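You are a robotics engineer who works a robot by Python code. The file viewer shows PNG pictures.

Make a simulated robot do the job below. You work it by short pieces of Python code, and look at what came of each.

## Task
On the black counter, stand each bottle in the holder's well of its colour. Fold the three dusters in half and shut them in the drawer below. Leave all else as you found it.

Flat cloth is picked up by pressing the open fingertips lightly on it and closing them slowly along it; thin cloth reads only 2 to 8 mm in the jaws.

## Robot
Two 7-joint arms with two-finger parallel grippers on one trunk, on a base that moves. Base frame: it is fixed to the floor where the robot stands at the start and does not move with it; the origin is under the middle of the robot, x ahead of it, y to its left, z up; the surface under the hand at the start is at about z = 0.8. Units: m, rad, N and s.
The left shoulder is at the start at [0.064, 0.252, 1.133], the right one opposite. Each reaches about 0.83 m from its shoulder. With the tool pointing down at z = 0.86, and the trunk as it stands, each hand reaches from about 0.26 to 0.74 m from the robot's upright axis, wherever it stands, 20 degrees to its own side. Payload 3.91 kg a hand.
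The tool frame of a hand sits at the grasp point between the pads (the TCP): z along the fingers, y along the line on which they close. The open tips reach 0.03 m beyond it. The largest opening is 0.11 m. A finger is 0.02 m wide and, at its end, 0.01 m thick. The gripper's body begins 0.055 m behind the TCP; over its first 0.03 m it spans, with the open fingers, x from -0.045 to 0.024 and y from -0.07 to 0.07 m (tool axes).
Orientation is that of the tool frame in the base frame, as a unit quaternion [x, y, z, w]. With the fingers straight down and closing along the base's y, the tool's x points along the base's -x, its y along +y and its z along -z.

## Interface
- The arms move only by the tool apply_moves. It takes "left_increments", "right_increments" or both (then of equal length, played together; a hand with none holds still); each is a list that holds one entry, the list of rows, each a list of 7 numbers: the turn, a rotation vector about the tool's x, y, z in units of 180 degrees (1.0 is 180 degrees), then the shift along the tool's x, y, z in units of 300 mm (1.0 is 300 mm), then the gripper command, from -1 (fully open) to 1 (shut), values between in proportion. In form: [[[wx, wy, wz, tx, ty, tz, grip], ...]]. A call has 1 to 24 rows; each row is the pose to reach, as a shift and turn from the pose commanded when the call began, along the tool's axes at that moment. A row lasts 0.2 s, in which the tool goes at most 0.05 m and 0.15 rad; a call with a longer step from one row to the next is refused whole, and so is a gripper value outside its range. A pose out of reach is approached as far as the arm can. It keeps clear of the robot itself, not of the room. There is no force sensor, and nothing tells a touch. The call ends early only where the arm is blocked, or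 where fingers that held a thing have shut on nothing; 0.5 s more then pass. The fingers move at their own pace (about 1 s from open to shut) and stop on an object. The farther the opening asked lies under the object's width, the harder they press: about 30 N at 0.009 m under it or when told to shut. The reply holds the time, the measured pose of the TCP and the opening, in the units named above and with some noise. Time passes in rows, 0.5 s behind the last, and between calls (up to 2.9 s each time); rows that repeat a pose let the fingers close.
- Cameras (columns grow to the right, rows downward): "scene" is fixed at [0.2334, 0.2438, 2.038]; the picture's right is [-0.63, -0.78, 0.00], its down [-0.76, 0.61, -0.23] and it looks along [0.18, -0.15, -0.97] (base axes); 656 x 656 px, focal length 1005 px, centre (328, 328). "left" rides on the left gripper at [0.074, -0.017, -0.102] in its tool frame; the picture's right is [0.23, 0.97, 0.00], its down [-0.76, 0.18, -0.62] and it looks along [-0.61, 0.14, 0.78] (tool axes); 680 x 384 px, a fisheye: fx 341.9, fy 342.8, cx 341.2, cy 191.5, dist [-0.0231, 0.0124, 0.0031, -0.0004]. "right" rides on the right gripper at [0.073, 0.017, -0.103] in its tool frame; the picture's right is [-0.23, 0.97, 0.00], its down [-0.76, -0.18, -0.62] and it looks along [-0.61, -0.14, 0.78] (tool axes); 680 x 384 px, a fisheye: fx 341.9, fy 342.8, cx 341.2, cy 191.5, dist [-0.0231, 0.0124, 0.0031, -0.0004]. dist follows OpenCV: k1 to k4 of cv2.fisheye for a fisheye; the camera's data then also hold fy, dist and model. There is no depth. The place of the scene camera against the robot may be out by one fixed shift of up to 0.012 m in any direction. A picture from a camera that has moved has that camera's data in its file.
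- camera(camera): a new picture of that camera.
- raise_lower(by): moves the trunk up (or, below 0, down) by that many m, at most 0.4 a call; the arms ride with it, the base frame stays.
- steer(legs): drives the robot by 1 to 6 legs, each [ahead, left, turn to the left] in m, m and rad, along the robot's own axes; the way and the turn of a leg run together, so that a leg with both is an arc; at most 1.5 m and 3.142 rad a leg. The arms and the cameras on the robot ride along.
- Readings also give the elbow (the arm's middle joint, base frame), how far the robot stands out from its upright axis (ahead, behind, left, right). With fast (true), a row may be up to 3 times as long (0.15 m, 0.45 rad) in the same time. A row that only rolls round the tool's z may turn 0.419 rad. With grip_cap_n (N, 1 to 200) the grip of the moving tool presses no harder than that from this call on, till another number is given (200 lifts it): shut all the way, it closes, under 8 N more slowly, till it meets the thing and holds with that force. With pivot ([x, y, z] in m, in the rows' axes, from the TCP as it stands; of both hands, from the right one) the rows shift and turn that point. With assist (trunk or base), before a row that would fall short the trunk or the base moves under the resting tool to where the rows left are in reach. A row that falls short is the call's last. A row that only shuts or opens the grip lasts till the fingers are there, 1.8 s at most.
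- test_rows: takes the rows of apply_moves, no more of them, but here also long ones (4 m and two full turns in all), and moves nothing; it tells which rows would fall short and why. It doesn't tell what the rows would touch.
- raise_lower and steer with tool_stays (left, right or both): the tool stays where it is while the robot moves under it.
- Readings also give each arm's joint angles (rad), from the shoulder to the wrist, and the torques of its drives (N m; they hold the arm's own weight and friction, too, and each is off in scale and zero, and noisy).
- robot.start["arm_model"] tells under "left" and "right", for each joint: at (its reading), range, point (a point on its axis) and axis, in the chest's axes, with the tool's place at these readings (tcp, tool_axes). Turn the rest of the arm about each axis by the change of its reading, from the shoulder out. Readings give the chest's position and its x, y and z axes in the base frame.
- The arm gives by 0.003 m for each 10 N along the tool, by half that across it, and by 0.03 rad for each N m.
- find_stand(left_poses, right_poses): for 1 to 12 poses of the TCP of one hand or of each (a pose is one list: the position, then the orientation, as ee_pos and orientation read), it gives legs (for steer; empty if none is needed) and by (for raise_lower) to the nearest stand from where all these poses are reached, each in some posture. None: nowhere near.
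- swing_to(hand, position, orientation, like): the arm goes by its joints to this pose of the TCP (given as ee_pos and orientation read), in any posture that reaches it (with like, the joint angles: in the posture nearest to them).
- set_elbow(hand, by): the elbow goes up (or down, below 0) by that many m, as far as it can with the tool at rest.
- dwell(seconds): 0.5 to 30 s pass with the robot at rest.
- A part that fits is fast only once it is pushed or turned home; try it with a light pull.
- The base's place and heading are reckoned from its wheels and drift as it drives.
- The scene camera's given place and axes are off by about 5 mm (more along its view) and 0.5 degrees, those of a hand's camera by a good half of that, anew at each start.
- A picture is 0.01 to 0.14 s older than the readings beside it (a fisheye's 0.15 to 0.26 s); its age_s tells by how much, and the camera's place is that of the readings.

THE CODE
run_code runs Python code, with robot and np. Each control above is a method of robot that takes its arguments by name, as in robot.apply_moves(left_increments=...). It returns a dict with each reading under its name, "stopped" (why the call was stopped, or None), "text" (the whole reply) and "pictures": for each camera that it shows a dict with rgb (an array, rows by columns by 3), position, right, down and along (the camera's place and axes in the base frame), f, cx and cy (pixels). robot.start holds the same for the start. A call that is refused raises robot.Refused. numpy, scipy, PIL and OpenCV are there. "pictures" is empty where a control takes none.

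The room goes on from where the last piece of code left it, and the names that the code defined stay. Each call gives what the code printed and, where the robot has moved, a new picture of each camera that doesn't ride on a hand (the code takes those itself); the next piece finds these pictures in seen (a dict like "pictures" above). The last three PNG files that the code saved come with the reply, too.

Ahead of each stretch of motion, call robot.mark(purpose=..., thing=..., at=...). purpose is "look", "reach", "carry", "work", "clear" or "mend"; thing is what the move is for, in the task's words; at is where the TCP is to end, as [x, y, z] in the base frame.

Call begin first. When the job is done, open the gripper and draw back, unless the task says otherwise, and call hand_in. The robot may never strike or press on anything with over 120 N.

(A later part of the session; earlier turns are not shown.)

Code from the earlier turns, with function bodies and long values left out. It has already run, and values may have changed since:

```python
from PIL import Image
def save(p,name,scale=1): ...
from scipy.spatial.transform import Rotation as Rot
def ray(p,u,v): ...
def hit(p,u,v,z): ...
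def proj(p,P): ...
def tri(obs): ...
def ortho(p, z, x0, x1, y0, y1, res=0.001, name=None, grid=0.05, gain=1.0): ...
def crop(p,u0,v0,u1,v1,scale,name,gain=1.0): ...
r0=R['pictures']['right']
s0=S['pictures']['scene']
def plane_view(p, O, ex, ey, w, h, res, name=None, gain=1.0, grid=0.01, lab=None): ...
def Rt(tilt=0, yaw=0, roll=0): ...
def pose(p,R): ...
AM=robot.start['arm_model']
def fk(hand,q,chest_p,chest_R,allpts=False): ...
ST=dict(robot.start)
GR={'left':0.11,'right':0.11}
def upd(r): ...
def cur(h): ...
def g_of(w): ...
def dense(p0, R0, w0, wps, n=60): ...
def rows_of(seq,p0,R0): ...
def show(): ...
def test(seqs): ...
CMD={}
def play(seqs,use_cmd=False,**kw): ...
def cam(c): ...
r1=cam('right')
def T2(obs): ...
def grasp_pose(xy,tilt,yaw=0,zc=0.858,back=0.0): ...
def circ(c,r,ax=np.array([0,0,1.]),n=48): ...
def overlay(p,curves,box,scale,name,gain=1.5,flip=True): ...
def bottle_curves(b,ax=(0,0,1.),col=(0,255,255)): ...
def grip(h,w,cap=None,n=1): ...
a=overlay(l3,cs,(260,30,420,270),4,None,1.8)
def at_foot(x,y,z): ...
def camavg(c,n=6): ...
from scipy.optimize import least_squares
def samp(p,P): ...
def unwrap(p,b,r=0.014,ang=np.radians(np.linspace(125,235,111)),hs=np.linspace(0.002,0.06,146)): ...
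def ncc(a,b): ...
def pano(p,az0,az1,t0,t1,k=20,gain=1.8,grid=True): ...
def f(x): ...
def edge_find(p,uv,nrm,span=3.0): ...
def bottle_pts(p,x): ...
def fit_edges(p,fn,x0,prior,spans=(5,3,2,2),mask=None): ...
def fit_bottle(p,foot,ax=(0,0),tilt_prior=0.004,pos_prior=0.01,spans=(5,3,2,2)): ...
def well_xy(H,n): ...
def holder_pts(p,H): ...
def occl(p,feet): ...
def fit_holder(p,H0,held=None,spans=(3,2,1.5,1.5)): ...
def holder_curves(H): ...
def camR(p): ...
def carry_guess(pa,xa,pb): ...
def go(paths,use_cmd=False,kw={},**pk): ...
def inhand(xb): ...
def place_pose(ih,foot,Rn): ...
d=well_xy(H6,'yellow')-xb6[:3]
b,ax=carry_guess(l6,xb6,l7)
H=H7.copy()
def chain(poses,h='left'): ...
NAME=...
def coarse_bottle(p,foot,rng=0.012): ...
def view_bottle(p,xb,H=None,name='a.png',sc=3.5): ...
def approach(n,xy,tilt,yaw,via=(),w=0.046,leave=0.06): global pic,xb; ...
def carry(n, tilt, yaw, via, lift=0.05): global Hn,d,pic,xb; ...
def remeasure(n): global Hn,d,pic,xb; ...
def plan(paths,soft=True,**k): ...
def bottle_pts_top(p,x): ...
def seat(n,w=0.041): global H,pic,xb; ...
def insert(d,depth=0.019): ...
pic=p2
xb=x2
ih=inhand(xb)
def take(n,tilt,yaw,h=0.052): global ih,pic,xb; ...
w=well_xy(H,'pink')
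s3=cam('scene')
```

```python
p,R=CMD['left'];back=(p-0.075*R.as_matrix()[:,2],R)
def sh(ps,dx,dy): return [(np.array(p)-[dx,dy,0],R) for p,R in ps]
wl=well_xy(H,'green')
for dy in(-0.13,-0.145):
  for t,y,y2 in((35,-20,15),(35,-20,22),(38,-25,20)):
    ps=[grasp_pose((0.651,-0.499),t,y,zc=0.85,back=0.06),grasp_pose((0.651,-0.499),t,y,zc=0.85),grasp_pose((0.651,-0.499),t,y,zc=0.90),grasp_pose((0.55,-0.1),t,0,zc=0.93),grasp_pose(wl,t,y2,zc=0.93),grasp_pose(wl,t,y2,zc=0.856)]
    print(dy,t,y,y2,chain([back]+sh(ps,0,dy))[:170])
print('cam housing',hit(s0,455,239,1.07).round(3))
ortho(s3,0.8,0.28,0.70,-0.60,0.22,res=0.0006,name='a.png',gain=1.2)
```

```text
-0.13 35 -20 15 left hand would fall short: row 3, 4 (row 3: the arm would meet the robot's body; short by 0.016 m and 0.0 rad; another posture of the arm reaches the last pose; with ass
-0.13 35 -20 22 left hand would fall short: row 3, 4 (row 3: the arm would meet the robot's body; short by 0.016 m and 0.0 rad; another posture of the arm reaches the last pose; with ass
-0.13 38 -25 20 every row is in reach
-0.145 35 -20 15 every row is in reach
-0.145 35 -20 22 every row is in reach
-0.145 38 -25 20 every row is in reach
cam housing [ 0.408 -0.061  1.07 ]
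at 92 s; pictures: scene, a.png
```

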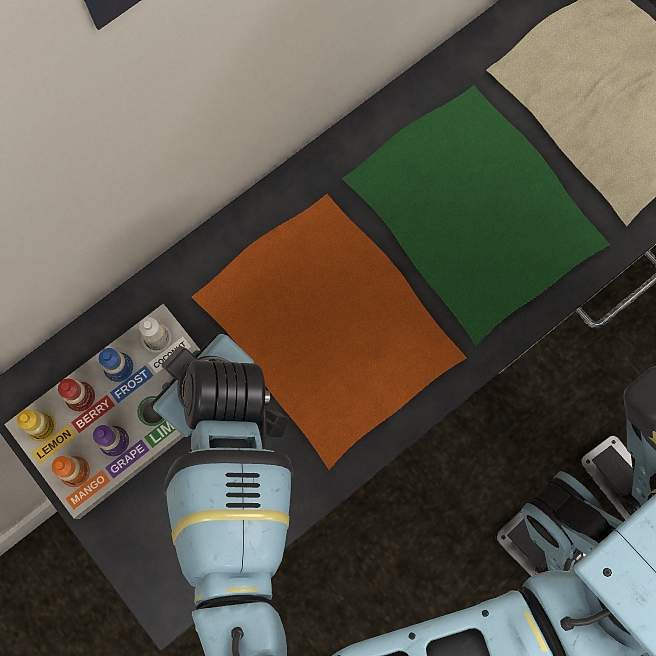

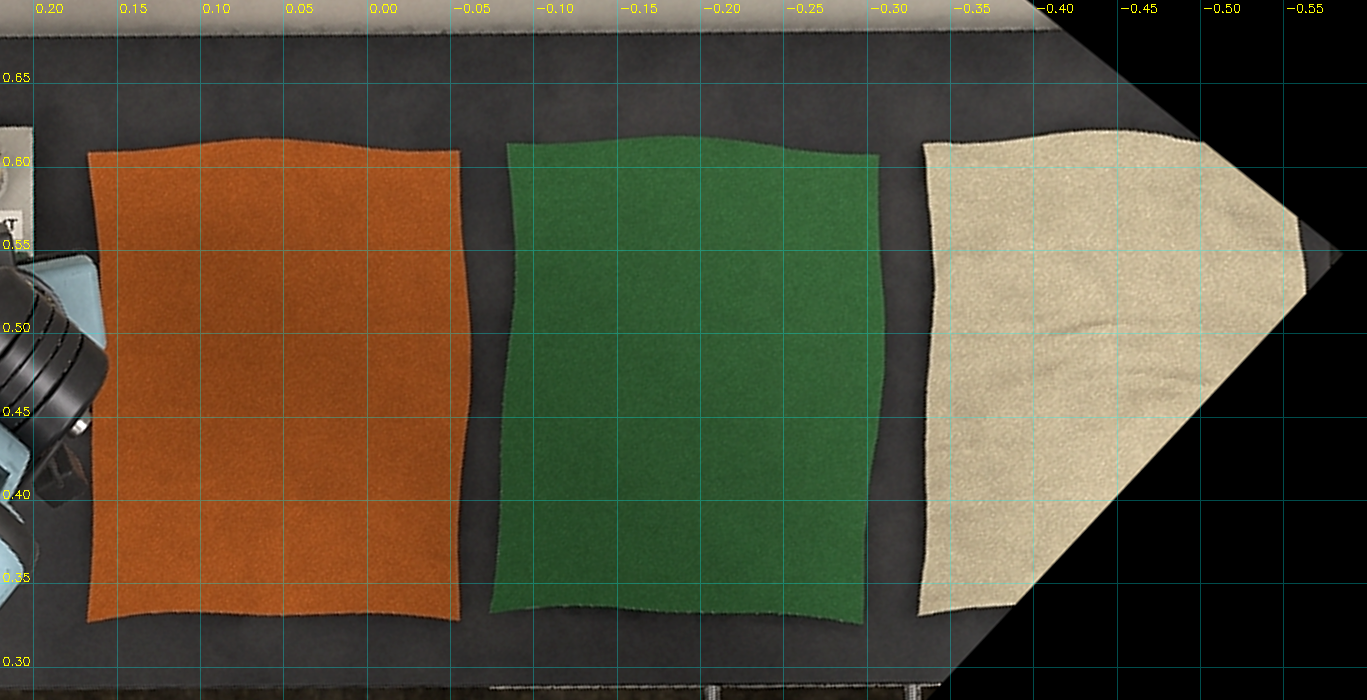

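```python
p,R=CMD['left'];z=R.as_matrix()[:,2]
go({'left':[(p-0.075*z,R,0.041,0.03),(np.array([0.50,0.19,0.95]),Rt(27,7),0.046)]},use_cmd=True,soft=False,vend=0.015)
robot.mark(purpose='reach',thing=NAME['green'],at=[float(v) for v in grasp_pose((0.651,-0.499),35,-20,zc=0.85)[0]])
r=upd(robot.steer(legs=[[0.0,-0.145,0.0]]));CMD.clear();print(r['text'])
assert not r['stopped']
CMD['left']=cur('left')
approach('green',(0.651,-0.499),35,-20,via=[(np.array([0.56,-0.40,0.945]),Rt(34,-17),0.046,0.07)],w=0.046,leave=0);show()
save(cam('right'),'r.png',1.5)
```

```text
t: 99.6
left_ee_pos: [0.5008, 0.0744, 0.9498]
left_orientation: [-0.058, 0.971, 0.015, 0.232]
left_grip_width: 0.0472
left_joint angles: [1.997, 1.328, -1.559, 2.094, -1.977, 1.258, -2.189]
left_joint torques: [10.33, 0.38, 8.76, -0.82, -0.38, -0.38, 0.08]
left_elbow: [0.1738, 0.2562, 1.128]
right_ee_pos: [0.3093, -0.7022, 0.9649]
right_orientation: [0.003, 1.0, -0.001, -0.002]
right_grip_width: 0.11
right_joint angles: [-0.009, 1.456, 0.621, 2.423, 1.607, -1.74, 0.799]
right_joint torques: [5.15, 10.74, 6.41, -0.14, 0.02, 0.05, 0.06]
right_elbow: [0.0761, -0.8968, 1.1029]
trunk travel left (down, up): [-0.396, 0.118]
robot x, y, heading: [-0.0021, -0.3142, 0.004]
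stands out: [0.52, 0.29, 0.64, 0.66]
chest position: [0.0466, -0.3123, 1.1418]
chest axes: [[0.8899, -0.0005, -0.4562], [0.0005, 1.0, 0.0], [0.4562, -0.0002, 0.8899]]
stopped in leg 1: the robot was blocked (the scanner: something stands in the base's way); the commanded pose is now the measured one
Traceback (most recent call last):
  File "code39", line 6, in <module>
    assert not r['stopped']
           ^^^^^^^^^^^^^^^^
AssertionError
at 100 s; pictures: scene
```

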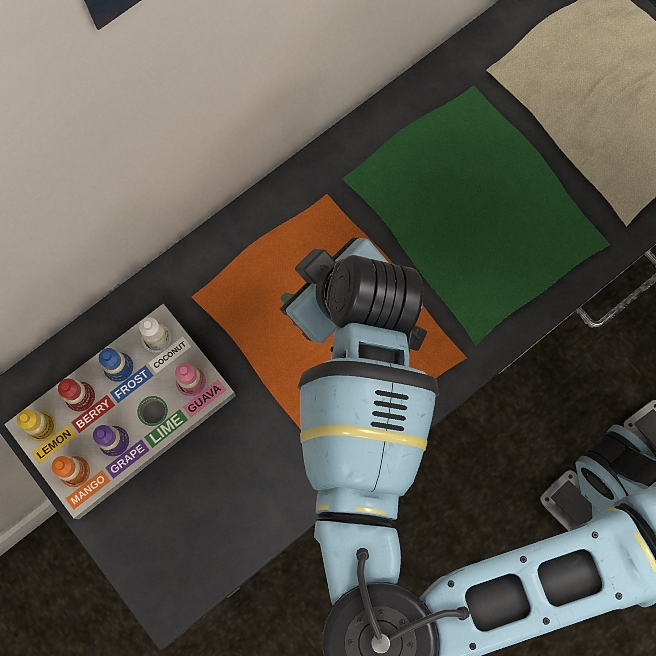

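```python
CMD['left']=cur('left')
for t,y in((38,-25),(40,-30),(42,-30),(45,-30),(42,-35),(45,-38)):
    ps=[grasp_pose((0.56,-0.38),t,y*0.8,zc=0.94),grasp_pose((0.651,-0.499),t,y,zc=0.85,back=0.06),grasp_pose((0.651,-0.499),t,y,zc=0.85),grasp_pose((0.645,-0.492),t,y,zc=0.88),grasp_pose((0.55,-0.1),t,0,zc=0.93),grasp_pose(wl,t,15,zc=0.93),grasp_pose(wl,t,15,zc=0.856)]
    p,R=ps[2];ext=max((p+R.apply([x,yy,z]))[0] for x in(-0.045,0.024) for yy in(-0.07,0.07) for z in(-0.055,-0.085))
    print(t,y,round(ext,3),chain(ps)[:260])
rr=cam('right');save(rr,'r.png',2)
```

```text
38 -25 0.675 left hand would fall short: row 3 (row 3: the arm would meet the robot's body; short by 0.009 m and 0.0 rad; another posture of the arm reaches the last pose; with assist the robot looks for a place from which the rows are in reach)
40 -30 0.679 every row is in reach
42 -30 0.676 every row is in reach
45 -30 0.673 every row is in reach
42 -35 0.682 every row is in reach
45 -38 0.682 every row is in reach
at 100 s; pictures: scene, r.png
```

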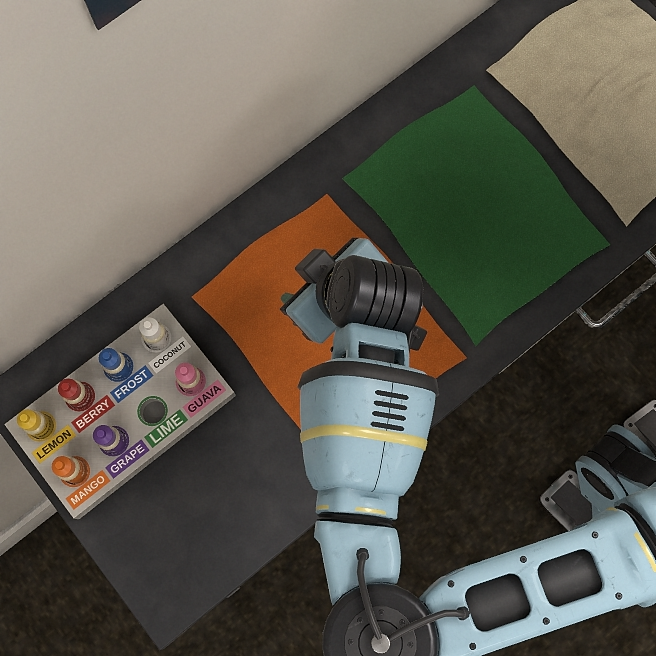

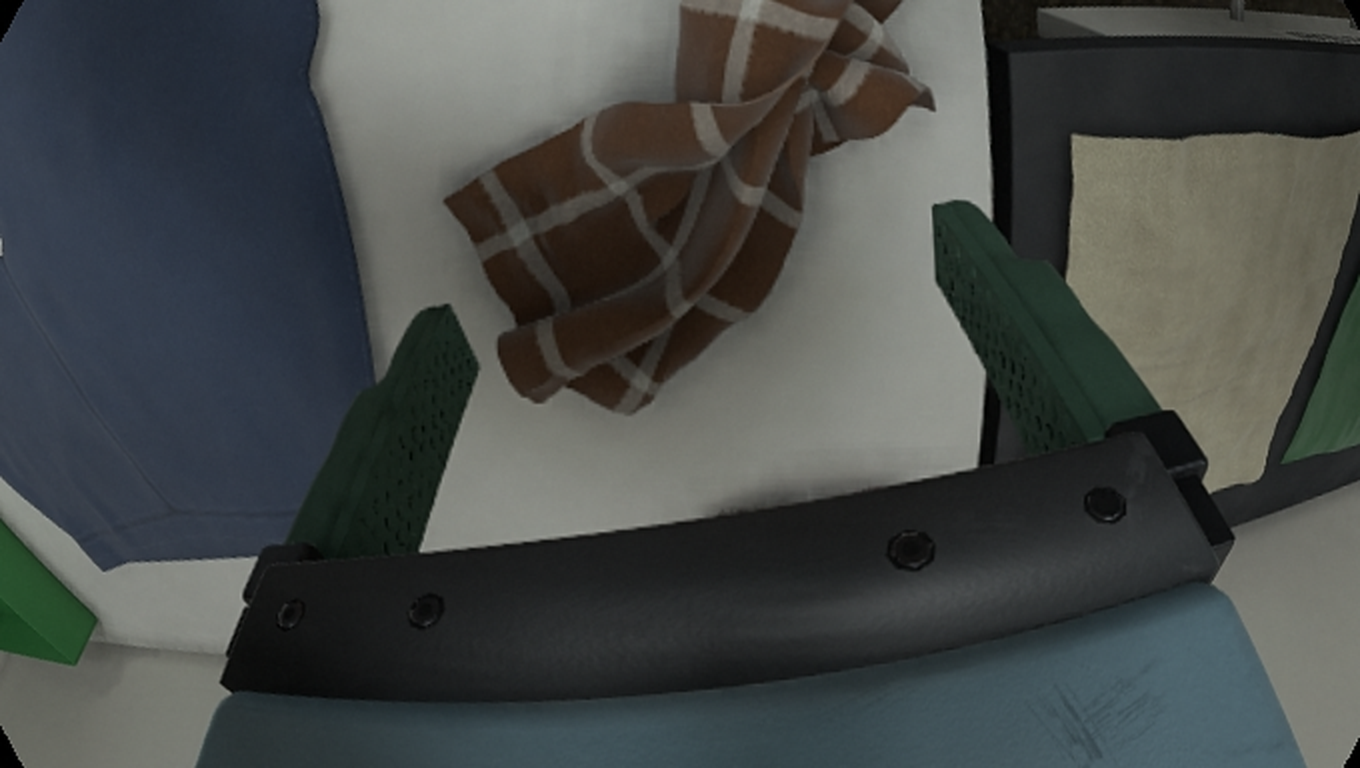

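```python
approach('green',(0.651,-0.499),42,-30,via=[(np.array([0.555,-0.39,0.94]),Rt(40,-26),0.046,0.07)],w=0.046,leave=0);show()
ortho(pic,0.797,0.55,0.75,-0.65,-0.35,res=0.0003,name='b.png',grid=0.01,gain=1.5)
```

```text
green coarse [ 0.651 -0.499  0.797] fit [ 0.6549 -0.5001  0.7958  0.003  -0.0069] (70, 0.27)
left [ 0.6097 -0.4756  0.9118] z [ 0.579 -0.332 -0.745] y [ 0.497  0.868 -0.001] w 0.0472 q [1.895, -0.108, -1.616, 1.18, -2.285, 1.005, -2.166] elb [0.388, -0.126, 1.0819]
right [ 0.3093 -0.7022  0.9649] z [-0.004 -0.002 -1.   ] y [ 0.006  1.    -0.002] w 0.11 q [-0.007, 1.457, 0.621, 2.423, 1.609, -1.74, 0.799] elb [0.0761, -0.8968, 1.1029]
t 103.0 base [-0.0021, -0.3142, 0.004] chest [0.0467, -0.3123, 1.1416] stopped None
at 103 s; pictures: scene, a.png, b.png
```

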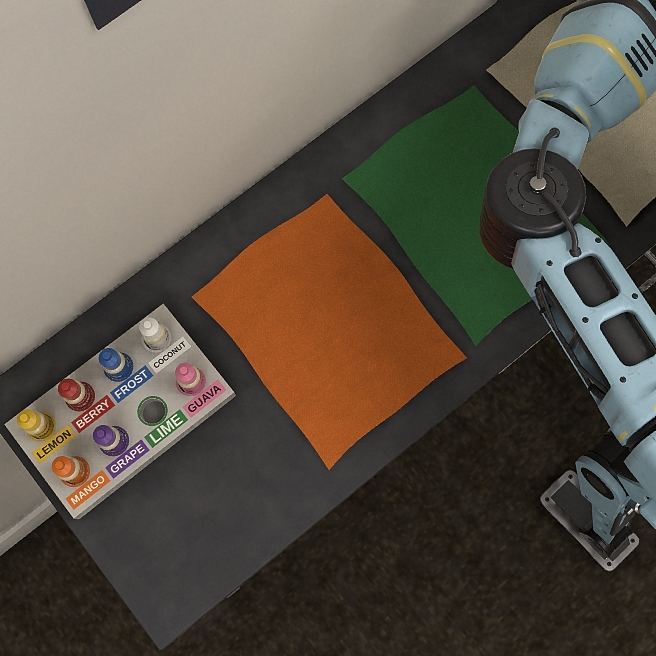

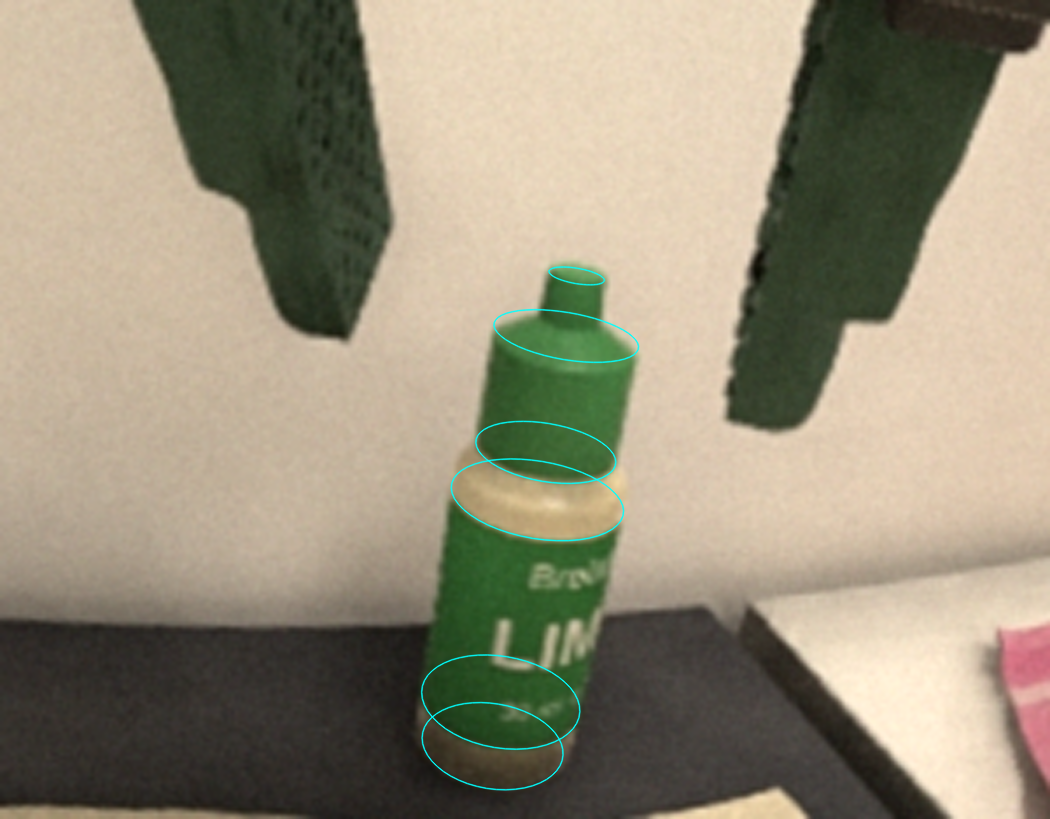

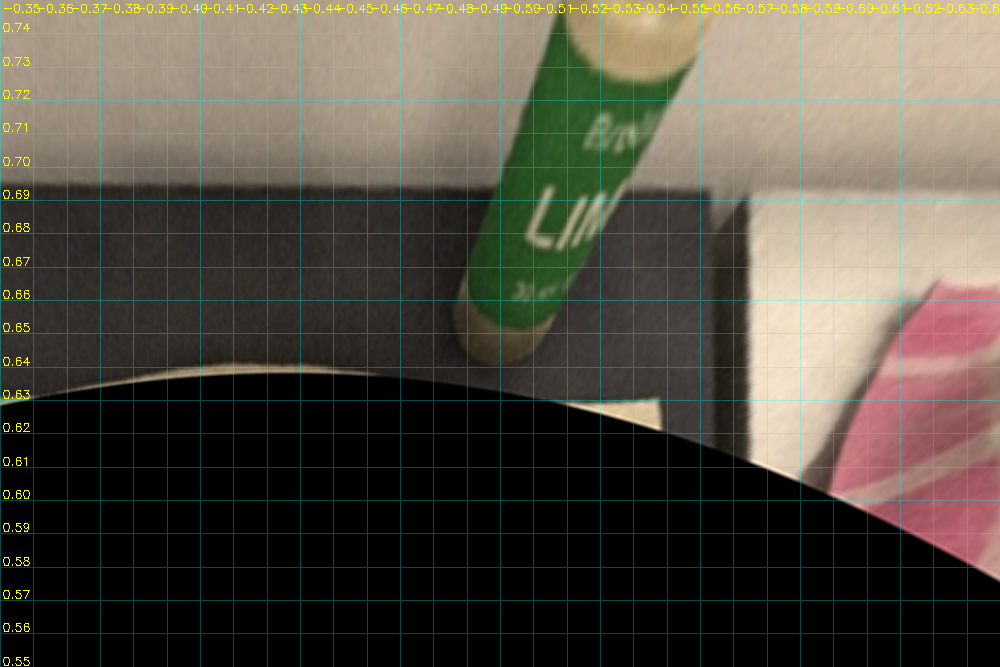

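```python
take('green',42,-30,h=0.052)
w=well_xy(H,'green')
p,R=CMD['left']
def carry2(n,tilt,yaw,via):
    global pic,xb,Hn,d
    w=well_xy(H,n);p,R=CMD['left']
    wps=[(p+[-0.004,0.003,0.025],R,0,0.015)]+[place_pose(ih,f,Rt(tilt,y))+(0,b) for f,y,b in via]
    wps+=[place_pose(ih,w+[0,0,0.009],Rt(tilt,yaw))+(0,)]
    robot.mark(purpose='carry',thing=NAME[n],at=[float(v) for v in wps[-1][0]-[0,0,0.0285]])
    go({'left':wps},use_cmd=True,vend=0.003)
    p2=cam('left');b,ax=carry_guess(pic,xb,p2);xb,q=fit_bottle(p2,b,ax,tilt_prior=0.01,pos_prior=0.003);pic=p2
    print('pred',b.round(4),ax.round(4),'fit',xb.round(4),q)
    Hn,q=fit_holder(pic,H,xb[:3],spans=(12,9,6,4,2,1.5,1.5));d=well_xy(Hn,n)-xb[:3]
    print('holder',Hn.round(4),q,'well-foot',d.round(4));view_bottle(pic,xb,Hn)
carry2('green',42,14,[([0.57,-0.39,0.86],-24,0.06),([0.455,0.27,0.865],12,0.05),(w+[0,0,0.034],14,0.02)]);show()
```

```text
green w 0.0272 fit [ 0.6523 -0.4974  0.797  -0.005  -0.0071] (65, 0.21) in hand [0.0377 0.0008 0.0485] [-0.666 -0.009 -0.746]
pred [0.532  0.3072 0.8322] [ 0.0026 -0.0032] fit [ 0.532   0.3073  0.8321  0.0057 -0.0023] (68, 0.15)
holder [ 0.6005  0.4249  0.8245 -0.0085] (72, 0.27) well-foot [-0.0024  0.0022 -0.0075]
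left [0.5277 0.3052 0.8936] z [ 0.646  0.157 -0.747] y [-0.242  0.97  -0.005] w 0.0268 q [1.829, 1.525, -1.634, 1.607, -1.962, 0.625, -2.583] elb [0.1078, 0.2711, 1.1199]
right [ 0.3094 -0.7022  0.9649] z [-0.004 -0.002 -1.   ] y [ 0.006  1.    -0.002] w 0.11 q [-0.005, 1.456, 0.623, 2.423, 1.611, -1.742, 0.799] elb [0.076, -0.8972, 1.1021]
t 110.6 base [-0.0021, -0.3142, 0.004] chest [0.0467, -0.312, 1.1411] stopped None
at 111 s; pictures: scene, a.png
```

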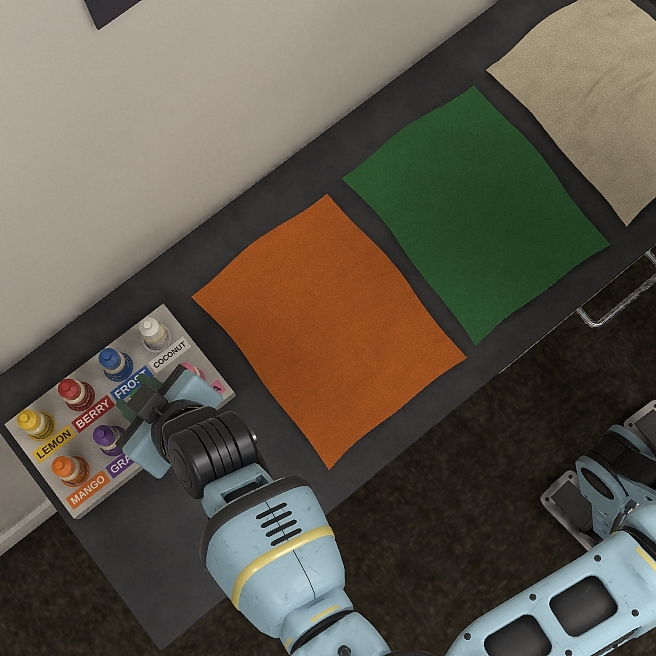

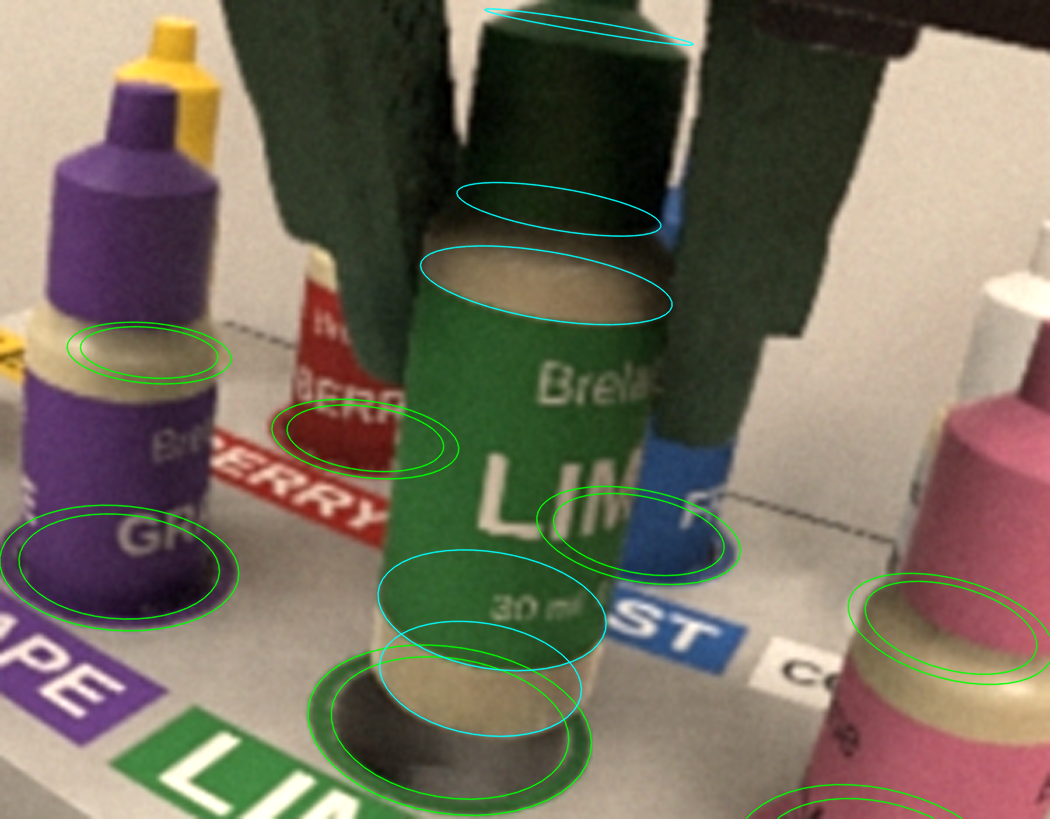

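```python
seat('green')
def Rp(h,lean=13,fwd=0):
    # jaws close along base x, camera on the inner side, wrist leaning outward; fwd tips the fingers ahead
    return Rot.from_euler('y',-fwd,degrees=True)*Rt(-lean,90 if h=='left' else -90)
print(Rp('left').as_matrix().round(2));print(Rp('right').as_matrix().round(2))
def tip_pose(h,x,y,z,lean=13,fwd=0):
    R=Rp(h,lean,fwd);m=R.as_matrix()
    low=0.01*abs(m[2,0])     # the lower corner of the finger end
    return np.array([x,y,z+low])-0.03*m[:,2],R
def chain2(L,Rr):
    return robot.test_rows(left_increments=[rows_of([(p,R,0.03) for p,R in L],*cur('left'))],right_increments=[rows_of([(p,R,0.03) for p,R in Rr],*cur('right'))])['text']
p,R=CMD['left'];back=(p-0.085*R.as_matrix()[:,2],R)
for name,yc in(('green',-0.184),('beige',-0.436)):
  for lean in(10,15,20):
    pts=[(0.56,0.90),(0.603,0.83),(0.603,0.797),(0.56,0.88),(0.485,0.92),(0.40,0.87),(0.36,0.805)]
    Lp=[back,(np.array([0.47,0.1,0.96]),Rt(15,45))]+[tip_pose('left',x,yc+0.088,z,lean) for x,z in pts]
    Rp_=[cur('right'),(np.array([0.42,-0.62,0.96]),Rt(0,-40))]+[tip_pose('right',x,yc-0.088,z,lean) for x,z in pts]
    print(name,lean,chain2(Lp,Rp_)[:420])
```

```text
green slip [ 0.0003 -0.0002 -0.0001] tilt [ 0.005 -0.   ] (41, 0.22) well-foot [-0.0008 -0.0015  0.021 ] (68, 0.5) arm err [-0.0001  0.0005 -0.0004]
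[[-0.   -1.   -0.  ]
 [-0.97  0.   -0.22]
 [ 0.22  0.   -0.97]]
[[-0.    1.   -0.  ]
 [ 0.97  0.    0.22]
 [ 0.22  0.   -0.97]]
green 10 every row is in reach
green 15 every row is in reach
green 20 every row is in reach
beige 10 every row is in reach
beige 15 every row is in reach
beige 20 every row is in reach
at 113 s; pictures: scene, b.png
```

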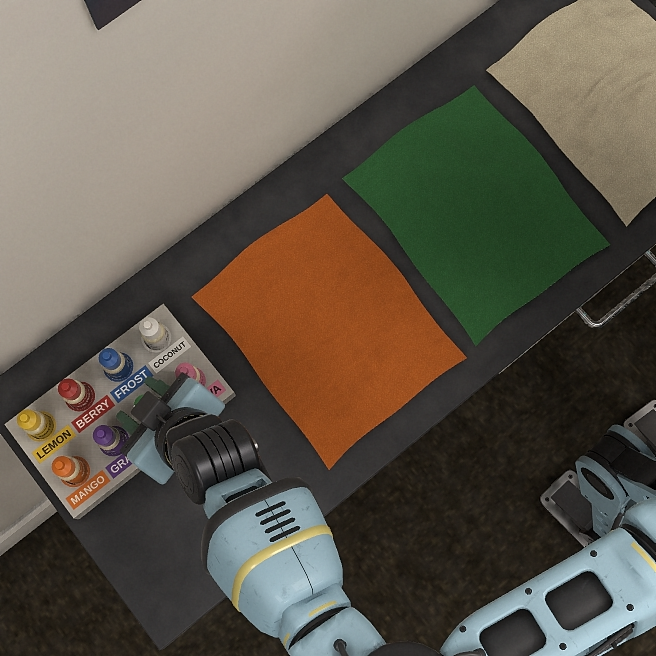

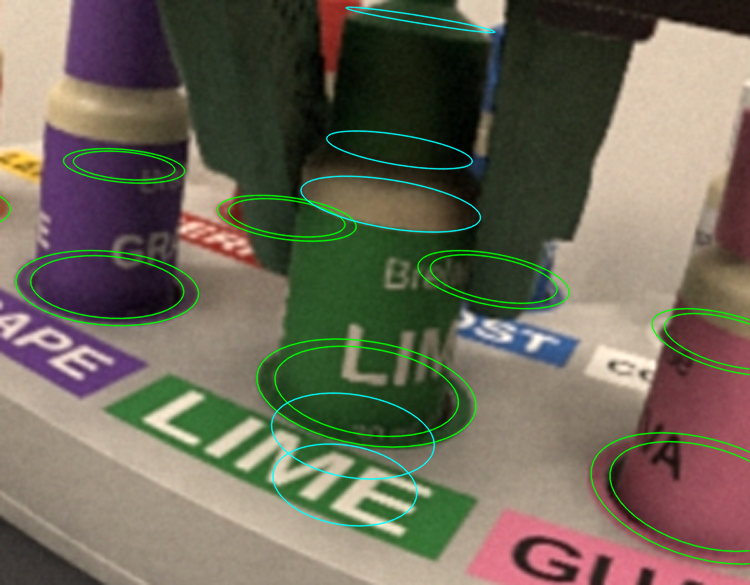

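```python
def TP(h,x,y,z,w,b=0.03,lean=13,fwd=0): return tip_pose(h,x,y,z,lean,fwd)+(w,b)
def tip_now(h):
    p,R=cur(h);m=R.as_matrix();return p+0.03*m[:,2]-[0,0,0.01*abs(m[2,0])]
CMD['right']=cur('right');GR['right']=0.11
p,R=CMD['left'];z=R.as_matrix()[:,2];pr,Rr=CMD['right']
xl,yl,xr,yr=0.487,-0.095,0.481,-0.275
paths={'left':[(p-0.085*z,R,0.041,0.03),(np.array([0.46,0.17,0.955]),Rt(22,42),0.041,0.06),TP('left',xl,yl+0.025,0.89,0.04,0.04),TP('left',xl,yl,0.84,0.04)],
       'right':[(pr+[0.015,0.02,0],Rt(0,-6),0.10,0.02),(np.array([0.40,-0.55,0.96]),Rt(-5,-42),0.07,0.06),TP('right',xr,yr-0.025,0.89,0.04,0.04),TP('right',xr,yr,0.84,0.04)]}
robot.mark(purpose='reach',thing='green duster',at=[float(v) for v in tip_pose('left',xl,yl,0.797)[0]])
go(paths,use_cmd=True,vend=0.003,kw=dict(grip_cap_n=200));show()
lg=cam('left');rg=cam('right');sg=cam('scene')
a=ortho(lg,0.798,0.28,0.70,-0.20,0.02,res=0.0005,grid=0.02,gain=1.6);b=ortho(rg,0.798,0.28,0.70,-0.40,-0.18,res=0.0005,grid=0.02,gain=1.6)
Image.fromarray(np.hstack([a,b])).save('a.png')
Image.fromarray(np.clip(np.vstack([lg['rgb'],rg['rgb']])*1.3,0,255).astype(np.uint8)).save('b.png')
```

```text
NOT RUN: right hand would fall short: row 13, 14, 15, 16, 17, 18, 19 (row 13: joint 2 at its end (1 is at the shoulder); short by 0.019 m and 0.052 rad; another posture of the arm reaches the last pose; with assist the robot looks for a place from which the rows are in reach)
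Traceback (most recent call last):
  File "code44", line 11, in <module>
    go(paths,use_cmd=True,vend=0.003,kw=dict(grip_cap_n=200));show()
    ~~^^^^^^^^^^^^^^^^^^^^^^^^^^^^^^^^^^^^^^^^^^^^^^^^^^^^^^^
  File "code16", line 6, in go
    print('NOT RUN:',t);raise RuntimeError('reach')
                        ^^^^^^^^^^^^^^^^^^^^^^^^^^^
RuntimeError: reach
at 113 s; pictures: scene
```

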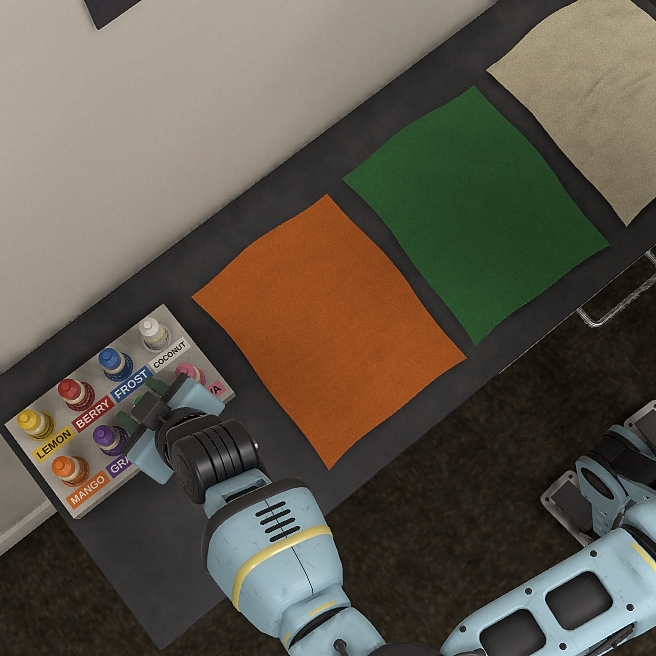

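```python
for via in([0.42,-0.62,0.96],[0.45,-0.62,0.94],[0.46,-0.58,0.93],[0.42,-0.6,0.92],[0.48,-0.62,0.96]):
  for v0 in([0.015,0.02,0],[0.04,0.01,-0.005]):
    paths['right']=[(pr+v0,Rt(0,-6),0.10,0.02),(np.array(via),Rt(-5,-42),0.07,0.06),TP('right',xr,yr-0.025,0.89,0.04,0.04),TP('right',xr,yr,0.84,0.04)]
    sq=plan(paths,starts={h:CMD[h] for h in paths});print(via,v0,len(sq['left']),test(sq)[:140])
print(robot.test_rows(right_increments=[rows_of(sq['right'][:24],*cur('right'))]).keys())
```

```text
[0.42, -0.62, 0.96] [0.015, 0.02, 0] 19 right hand would fall short: row 14, 15, 16, 17, 18, 19 (row 14: joint 1, 2 at its end (1 is at the shoulder); short by 0.032 m and 0.087 ra
[0.42, -0.62, 0.96] [0.04, 0.01, -0.005] 19 right hand would fall short: row 14, 15, 16, 17, 18, 19 (row 14: joint 1, 2 at its end (1 is at the shoulder); short by 0.032 m and 0.087 ra
[0.45, -0.62, 0.94] [0.015, 0.02, 0] 19 right hand would fall short: row 14, 15, 16, 17, 18, 19 (row 14: joint 1, 2 at its end (1 is at the shoulder); short by 0.037 m and 0.087 ra
[0.45, -0.62, 0.94] [0.04, 0.01, -0.005] 19 right hand would fall short: row 14, 15, 16, 17, 18, 19 (row 14: joint 1, 2 at its end (1 is at the shoulder); short by 0.037 m and 0.087 ra
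[0.46, -0.58, 0.93] [0.015, 0.02, 0] 19 right hand would fall short: row 13, 14, 15, 16, 17, 18, 19 (row 13: joint 1, 2 at its end (1 is at the shoulder); short by 0.011 m and 0.03
[0.46, -0.58, 0.93] [0.04, 0.01, -0.005] 19 right hand would fall short: row 13, 14, 15, 16, 17, 18, 19 (row 13: joint 1, 2 at its end (1 is at the shoulder); short by 0.011 m and 0.03
[0.42, -0.6, 0.92] [0.015, 0.02, 0] 19 right hand would fall short: row 14, 15, 16, 17, 18, 19 (row 14: joint 2 at its end (1 is at the shoulder); short by 0.038 m and 0.105 rad; 
[0.42, -0.6, 0.92] [0.04, 0.01, -0.005] 19 right hand would fall short: row 14, 15, 16, 17, 18, 19 (row 14: joint 2 at its end (1 is at the shoulder); short by 0.038 m and 0.105 rad; 
[0.48, -0.62, 0.96] [0.015, 0.02, 0] 19 right hand would fall short: row 14, 15, 16, 17, 18, 19 (row 14: joint 2 at its end (1 is at the shoulder); short by 0.041 m and 0.105 rad; 
[0.48, -0.62, 0.96] [0.04, 0.01, -0.005] 19 right hand would fall short: row 14, 15, 16, 17, 18, 19 (row 14: joint 2 at its end (1 is at the shoulder); short by 0.041 m and 0.105 rad; 
dict_keys(['stopped', 'text', 'right hand would fall short', 'pictures'])
at 113 s; pictures: scene
```

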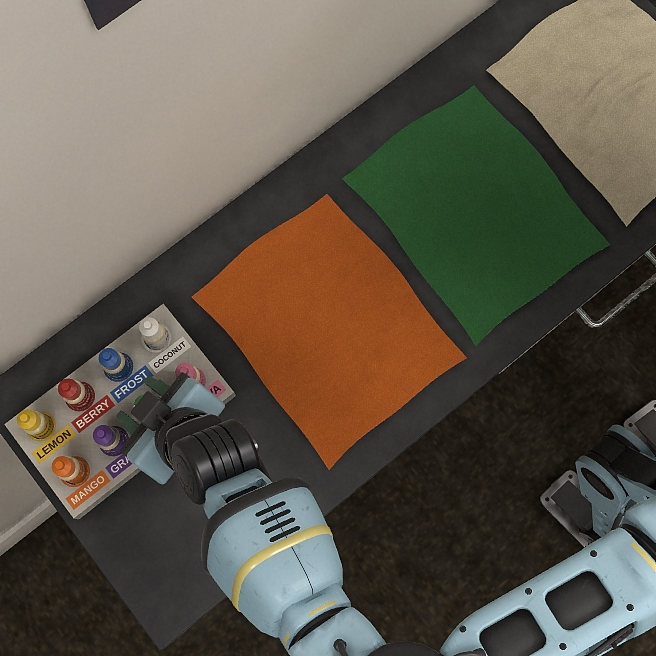

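```python
def chest(): return np.array(ST['chest position']),np.array(ST['chest axes']).T
def ik(h,p,R,q0,elbz=None,cp=None):
    c,cR=chest()
    if cp is not None: c=cp
    lo,hi=np.array(AM[h]['range']).T
    def f(q):
        pp,RR,pts=fk(h,q,c,cR,True)
        e=np.r_[(pp-p)*10,(Rot.from_matrix(RR)*R.inv()).as_rotvec(),0.003*(q-q0)]
        return e if elbz is None else np.r_[e,(pts[3][2]-elbz)*1.0]
    o=least_squares(f,np.clip(q0,lo+1e-3,hi-1e-3),bounds=(lo,hi));return o.x,np.linalg.norm(o.fun[:6])
pt,Rtg=tip_pose('right',0.47,-0.36,0.91)
q0=np.array(ST['right_joint angles'])
for seed in([2.0,0.5,-1.5,1.7,1.6,-1.7,0.0],[2.0,0.5,1.5,1.7,1.6,-1.7,0.0],[1.6,0.5,-1.0,1.7,1.6,-1.7,-0.5]):
  for ez in(1.10,1.04):
    q,e=ik('right',pt,Rtg,np.array(seed),ez);print(q.round(2),round(e,4))
q,e=ik('right',pt,Rtg,np.array([2.0,0.5,-1.5,1.7,1.6,-1.7,0.0]),1.08)
for s in np.linspace(0,1,9):
    pp,RR,pts=fk('right',q0+s*(q-q0),*chest(),True);print(round(s,2),pp.round(3),RR[:,2].round(2),'elbow',pts[3].round(3))
print(ik('left',*tip_pose('left',xl,yl,0.84),np.array([1.95,0.9,-1.6,1.9,-1.7,1.5,-0.7]),1.1))
```

```text
[ 1.93  0.51 -1.44  1.85  1.55 -1.45  2.9 ] 0.0
[ 1.71  0.45 -1.17  1.85  1.4  -1.66  2.88] 0.0
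[ 2.19  0.51 -1.76  1.99  1.46 -1.2  -3.  ] 0.2664
[ 2.09  0.51 -1.65  1.98  1.42 -1.3  -3.  ] 0.2752
[ 2.19  0.51 -1.76  1.99  1.46 -1.2  -3.  ] 0.2664
[ 2.09  0.51 -1.65  1.98  1.42 -1.3  -3.  ] 0.2752
0.0 [ 0.309 -0.702  0.965] [-0. -0. -1.] elbow [ 0.076 -0.897  1.102]
0.12 [ 0.325 -0.694  0.944] [ 0.01  0.14 -0.99] elbow [ 0.075 -0.89   1.06 ]
0.25 [ 0.348 -0.669  0.925] [ 0.02  0.29 -0.96] elbow [ 0.092 -0.877  1.019]
0.38 [ 0.376 -0.627  0.913] [ 0.01  0.4  -0.92] elbow [ 0.127 -0.858  0.987]
0.5 [ 0.405 -0.573  0.909] [-0.01  0.48 -0.88] elbow [ 0.174 -0.834  0.968]
0.62 [ 0.429 -0.512  0.915] [-0.05  0.5  -0.86] elbow [ 0.229 -0.804  0.968]
0.75 [ 0.446 -0.452  0.925] [-0.08  0.46 -0.88] elbow [ 0.284 -0.771  0.988]
0.88 [ 0.458 -0.401  0.934] [-0.07  0.37 -0.93] elbow [ 0.332 -0.734  1.026]
1.0 [ 0.47  -0.367  0.941] [-0.    0.22 -0.97] elbow [ 0.367 -0.697  1.08 ]
(array([ 1.91048347,  0.91931142, -1.62380804,  1.86775666, -1.56088561,  1.25763534, -0.6415811 ]), np.float64(2.7157388272103962e-06))
at 113 s; pictures: none, as the robot has not moved
```

```python
def Rp(h,lean=None,fwd=0):
    if lean is None: lean=7 if h=='left' else 3
    return Rot.from_euler('y',-fwd,degrees=True)*Rt(-lean if h=='left' else lean,90)
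def tip_pose(h,x,y,z,lean=None,fwd=0):
    R=Rp(h,lean,fwd);m=R.as_matrix()
    return np.array([x,y,z+0.01*abs(m[2,0])])-0.03*m[:,2],R
def TP(h,x,y,z,w,b=0.03,lean=None,fwd=0): return tip_pose(h,x,y,z,lean,fwd)+(w,b)
ims=[ortho(p,0.8,0.0,0.5,-1.1,-0.5,res=0.0013,gain=1.2,grid=0.1) for p in(r0,r1,rr)]
Image.fromarray(np.hstack(ims)).save('a.png')
for tgt in([0.47,-0.36,0.91],[0.45,-0.48,0.92],[0.42,-0.58,0.93]):
  pt,Rtg=tip_pose('right',*tgt)
  for seed,ez in(([1.9,0.5,-1.4,1.85,1.55,-1.45,-0.25],1.10),):
    q,e=ik('right',pt,Rtg,np.array(seed),ez);print(tgt,q.round(2),round(e,4))
    for s in np.linspace(0,1,7):
        pp,RR,pts=fk('right',q0+s*(q-q0),*chest(),True);print('  ',round(s,2),pp.round(3),RR[:,2].round(2),'elbow',pts[3].round(3))
```

```text
[0.47, -0.36, 0.91] [ 1.93  0.4  -1.44  1.78  1.5  -1.63 -0.2 ] 0.0
   0.0 [ 0.309 -0.702  0.965] [-0. -0. -1.] elbow [ 0.076 -0.897  1.102]
   0.17 [ 0.331 -0.688  0.934] [-0.    0.2  -0.98] elbow [ 0.079 -0.885  1.041]
   0.33 [ 0.366 -0.639  0.91 ] [-0.02  0.37 -0.93] elbow [ 0.119 -0.86   0.987]
   0.5 [ 0.405 -0.563  0.904] [-0.07  0.47 -0.88] elbow [ 0.187 -0.823  0.96 ]
   0.67 [ 0.434 -0.477  0.914] [-0.13  0.45 -0.88] elbow [ 0.266 -0.776  0.971]
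   0.83 [ 0.451 -0.403  0.928] [-0.13  0.3  -0.95] elbow [ 0.336 -0.722  1.02 ]
   1.0 [ 0.47  -0.362  0.94 ] [-0.    0.05 -1.  ] elbow [ 0.381 -0.666  1.1  ]
[0.45, -0.48, 0.92] [ 1.9   0.76 -1.37  2.02  1.54 -1.66 -0.32] 0.0
   0.0 [ 0.309 -0.702  0.965] [-0. -0. -1.] elbow [ 0.076 -0.897  1.102]
   0.17 [ 0.325 -0.689  0.945] [-0.    0.14 -0.99] elbow [ 0.081 -0.89   1.06 ]
   0.33 [ 0.35  -0.655  0.929] [-0.01  0.26 -0.97] elbow [ 0.111 -0.876  1.023]
   0.5 [ 0.379 -0.606  0.923] [-0.03  0.33 -0.94] elbow [ 0.161 -0.857  1.003]
   0.67 [ 0.406 -0.552  0.928] [-0.06  0.32 -0.94] elbow [ 0.222 -0.831  1.008]
   0.83 [ 0.428 -0.507  0.938] [-0.06  0.23 -0.97] elbow [ 0.28  -0.802  1.041]
   1.0 [ 0.45  -0.482  0.95 ] [-0.    0.05 -1.  ] elbow [ 0.325 -0.771  1.1  ]
[0.42, -0.58, 0.93] [ 1.82  1.07 -1.24  2.15  1.58 -1.69 -0.5 ] 0.0
   0.0 [ 0.309 -0.702  0.965] [-0. -0. -1.] elbow [ 0.076 -0.897  1.102]
   0.17 [ 0.321 -0.692  0.954] [-0.    0.08 -1.  ] elbow [ 0.083 -0.893  1.077]
   0.33 [ 0.338 -0.673  0.945] [-0.    0.16 -0.99] elbow [ 0.104 -0.887  1.056]
   0.5 [ 0.359 -0.646  0.941] [-0.01  0.2  -0.98] elbow [ 0.136 -0.878  1.044]
   0.67 [ 0.38  -0.618  0.943] [-0.02  0.2  -0.98] elbow [ 0.175 -0.868  1.046]
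   0.83 [ 0.401 -0.594  0.95 ] [-0.02  0.15 -0.99] elbow [ 0.214 -0.855  1.065]
   1.0 [ 0.42  -0.582  0.96 ] [-0.    0.05 -1.  ] elbow [ 0.247 -0.842  1.1  ]
at 113 s; pictures: a.png
```

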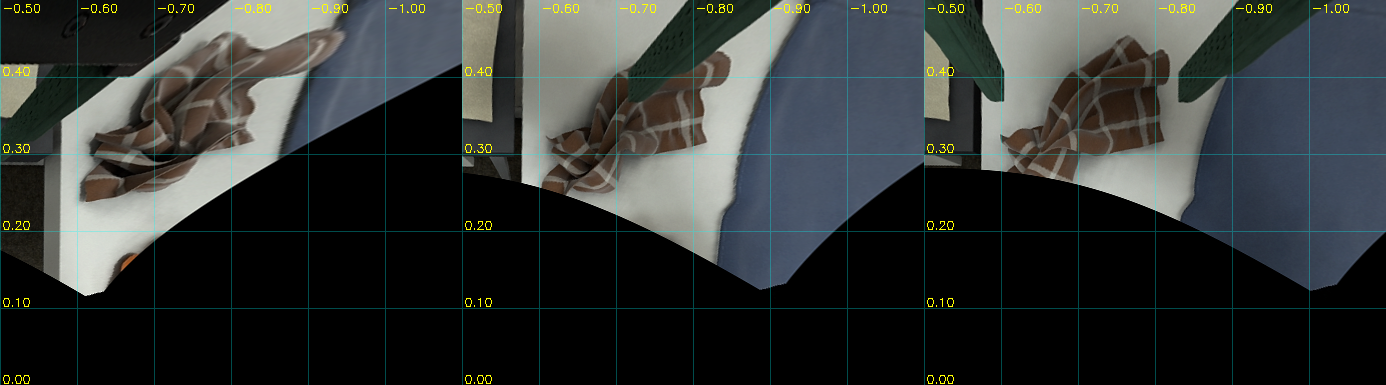

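```python
pt,Rtg=tip_pose('right',0.45,-0.48,0.92)
q,e=ik('right',pt,Rtg,np.array([1.9,0.5,-1.4,1.85,1.55,-1.45,-0.25]),1.10)
robot.mark(purpose='reach',thing='green duster',at=[float(v) for v in tip_pose('right',xr,yr,0.797)[0]])
r=upd(robot.swing_to(hand='right',position=[float(v) for v in pt],orientation=[float(v) for v in Rtg.as_quat()],like=[float(v) for v in q]));show()
CMD['right']=cur('right');CMD['left']=cur('left')
p,R=CMD['left'];z=R.as_matrix()[:,2]
paths={'left':[(p-0.085*z,R,0.041,0.03),(np.array([0.46,0.17,0.955]),Rt(22,42),0.041,0.06),TP('left',xl,yl+0.025,0.89,0.04,0.04),TP('left',xl,yl,0.84,0.04)],
       'right':[TP('right',0.453,-0.46,0.92,0.10,0.01),TP('right',0.465,-0.39,0.915,0.07,0.04),TP('right',xr,yr-0.025,0.89,0.04,0.04),TP('right',xr,yr,0.84,0.04)]}
go(paths,use_cmd=True,vend=0.003,kw=dict(grip_cap_n=200));show()
lg=cam('left');rg=cam('right');sg=cam('scene')
a=ortho(lg,0.798,0.28,0.70,-0.20,0.04,res=0.0005,grid=0.02,gain=1.6);b=ortho(rg,0.798,0.28,0.70,-0.36,-0.04,res=0.0005,grid=0.02,gain=1.6)
Image.fromarray(np.hstack([a,b])).save('a.png')
Image.fromarray(np.clip(np.vstack([lg['rgb'],rg['rgb']])*1.3,0,255).astype(np.uint8)).save('b.png')
```

```text
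left [0.5254 0.308  0.8668] z [ 0.646  0.157 -0.747] y [-0.242  0.97  -0.005] w 0.0408 q [1.777, 1.506, -1.66, 1.576, -1.997, 0.55, -2.546] elb [0.114, 0.2699, 1.116]
right [ 0.4497 -0.4819  0.9505] z [-0.001  0.052 -0.999] y [-1.     0.006  0.002] w 0.11 q [1.885, 0.752, -1.354, 2.018, 1.527, -1.669, -0.316] elb [0.3251, -0.7698, 1.0971]
t 117.5 base [-0.0021, -0.3142, 0.004] chest [0.0467, -0.3121, 1.1417] stopped None
left [ 0.4871 -0.0918  0.8714] z [ 0.003 -0.121 -0.993] y [-1.     0.003 -0.003] w 0.0408 q [1.831, 0.867, -1.515, 1.871, -1.67, 1.407, -0.576] elb [0.298, 0.1739, 1.0842]
right [ 0.4807 -0.2759  0.8705] z [-0.003  0.051 -0.999] y [-1.    -0.007  0.003] w 0.0404 q [1.817, 0.138, -1.499, 1.515, 1.356, -1.548, -0.213] elb [0.39, -0.5809, 1.059]
t 121.8 base [-0.0021, -0.3142, 0.004] chest [0.0466, -0.3121, 1.1416] stopped None
at 122 s; pictures: scene, a.png, b.png
```

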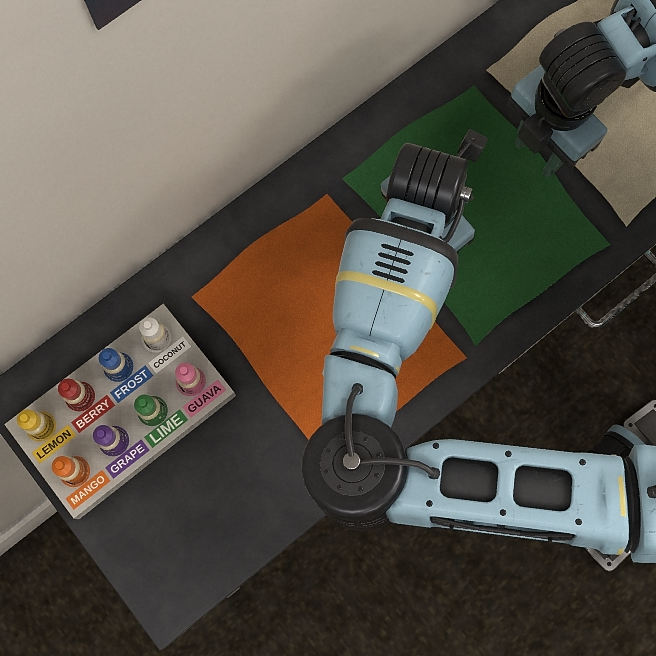

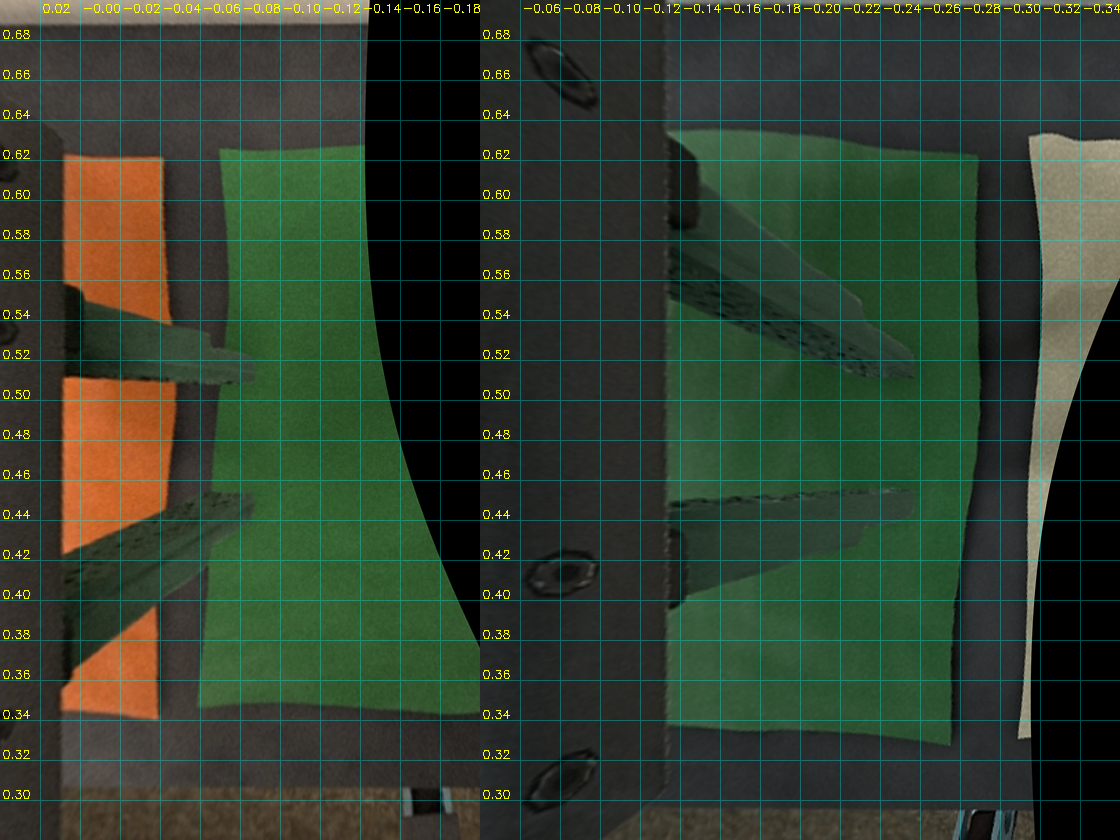

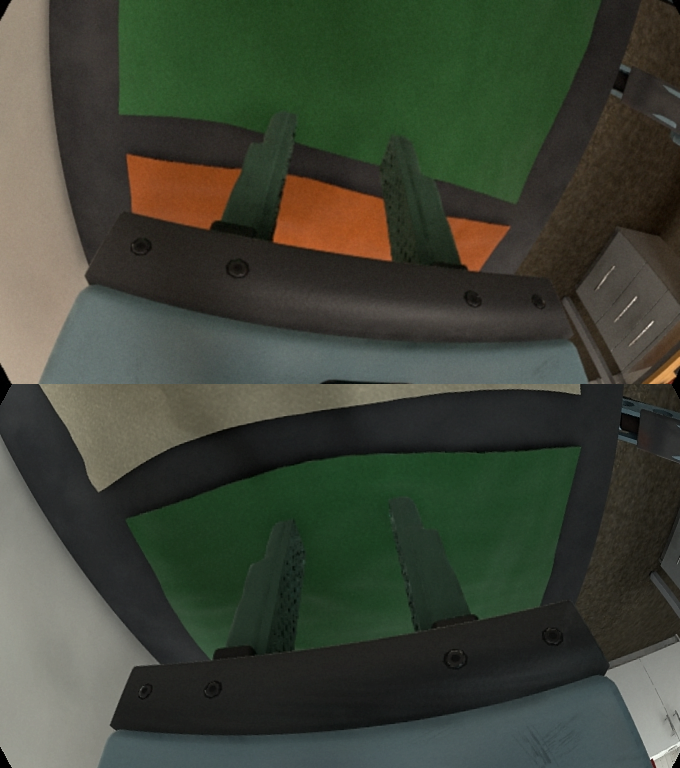

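```python
xl,yl,xr,yr=0.487,-0.090,0.477,-0.270
def err():
    return {h:(cur(h)[0]-CMD[h][0]).round(4) for h in('left','right')}
def tq(): return {h:ST[h+'_joint torques'] for h in('left','right')}
print('free',err(),tq())
go({'left':[TP('left',xl,yl,0.815,0.04,0.01),TP('left',xl,yl,0.7965,0.04)],'right':[TP('right',xr,yr,0.818,0.04,0.01),TP('right',xr,yr,0.8025,0.04)]},use_cmd=True,v=0.014,vend=0.002,acc=0.004)
print(err(),tq(),tip_now('left').round(4),tip_now('right').round(4))
def both(name='b.png',gain=1.4,box=(140,20,540,260),sc=1.7):
    a,b=cam('left'),cam('right')
    Image.fromarray(np.hstack([overlay(p,[],box,sc,None,gain) for p in(a,b)])).save(name);return a,b
lg2,rg2=both()
```

```text
free {'left': array([ 0.0001, -0.0005,  0.0004]), 'right': array([-0.0003,  0.0007,  0.    ])} {'left': [14.04, 1.06, 8.7, -0.01, -0.03, -0.23, -0.01], 'right': [16.48, -1.19, 7.68, 1.98, -0.07, 0.16, 0.11]}
{'left': array([ 0.0002, -0.0005,  0.0023]), 'right': array([-0.0009,  0.0002,  0.0027])} {'left': [12.62, 0.99, 7.4, 0.72, -0.07, -0.28, 0.05], 'right': [14.14, -2.16, 5.53, 1.25, 0.08, 0.16, 0.05]} [ 0.4871 -0.0906  0.7988] [ 0.4761 -0.2699  0.8052]
at 124 s; pictures: scene, b.png
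```

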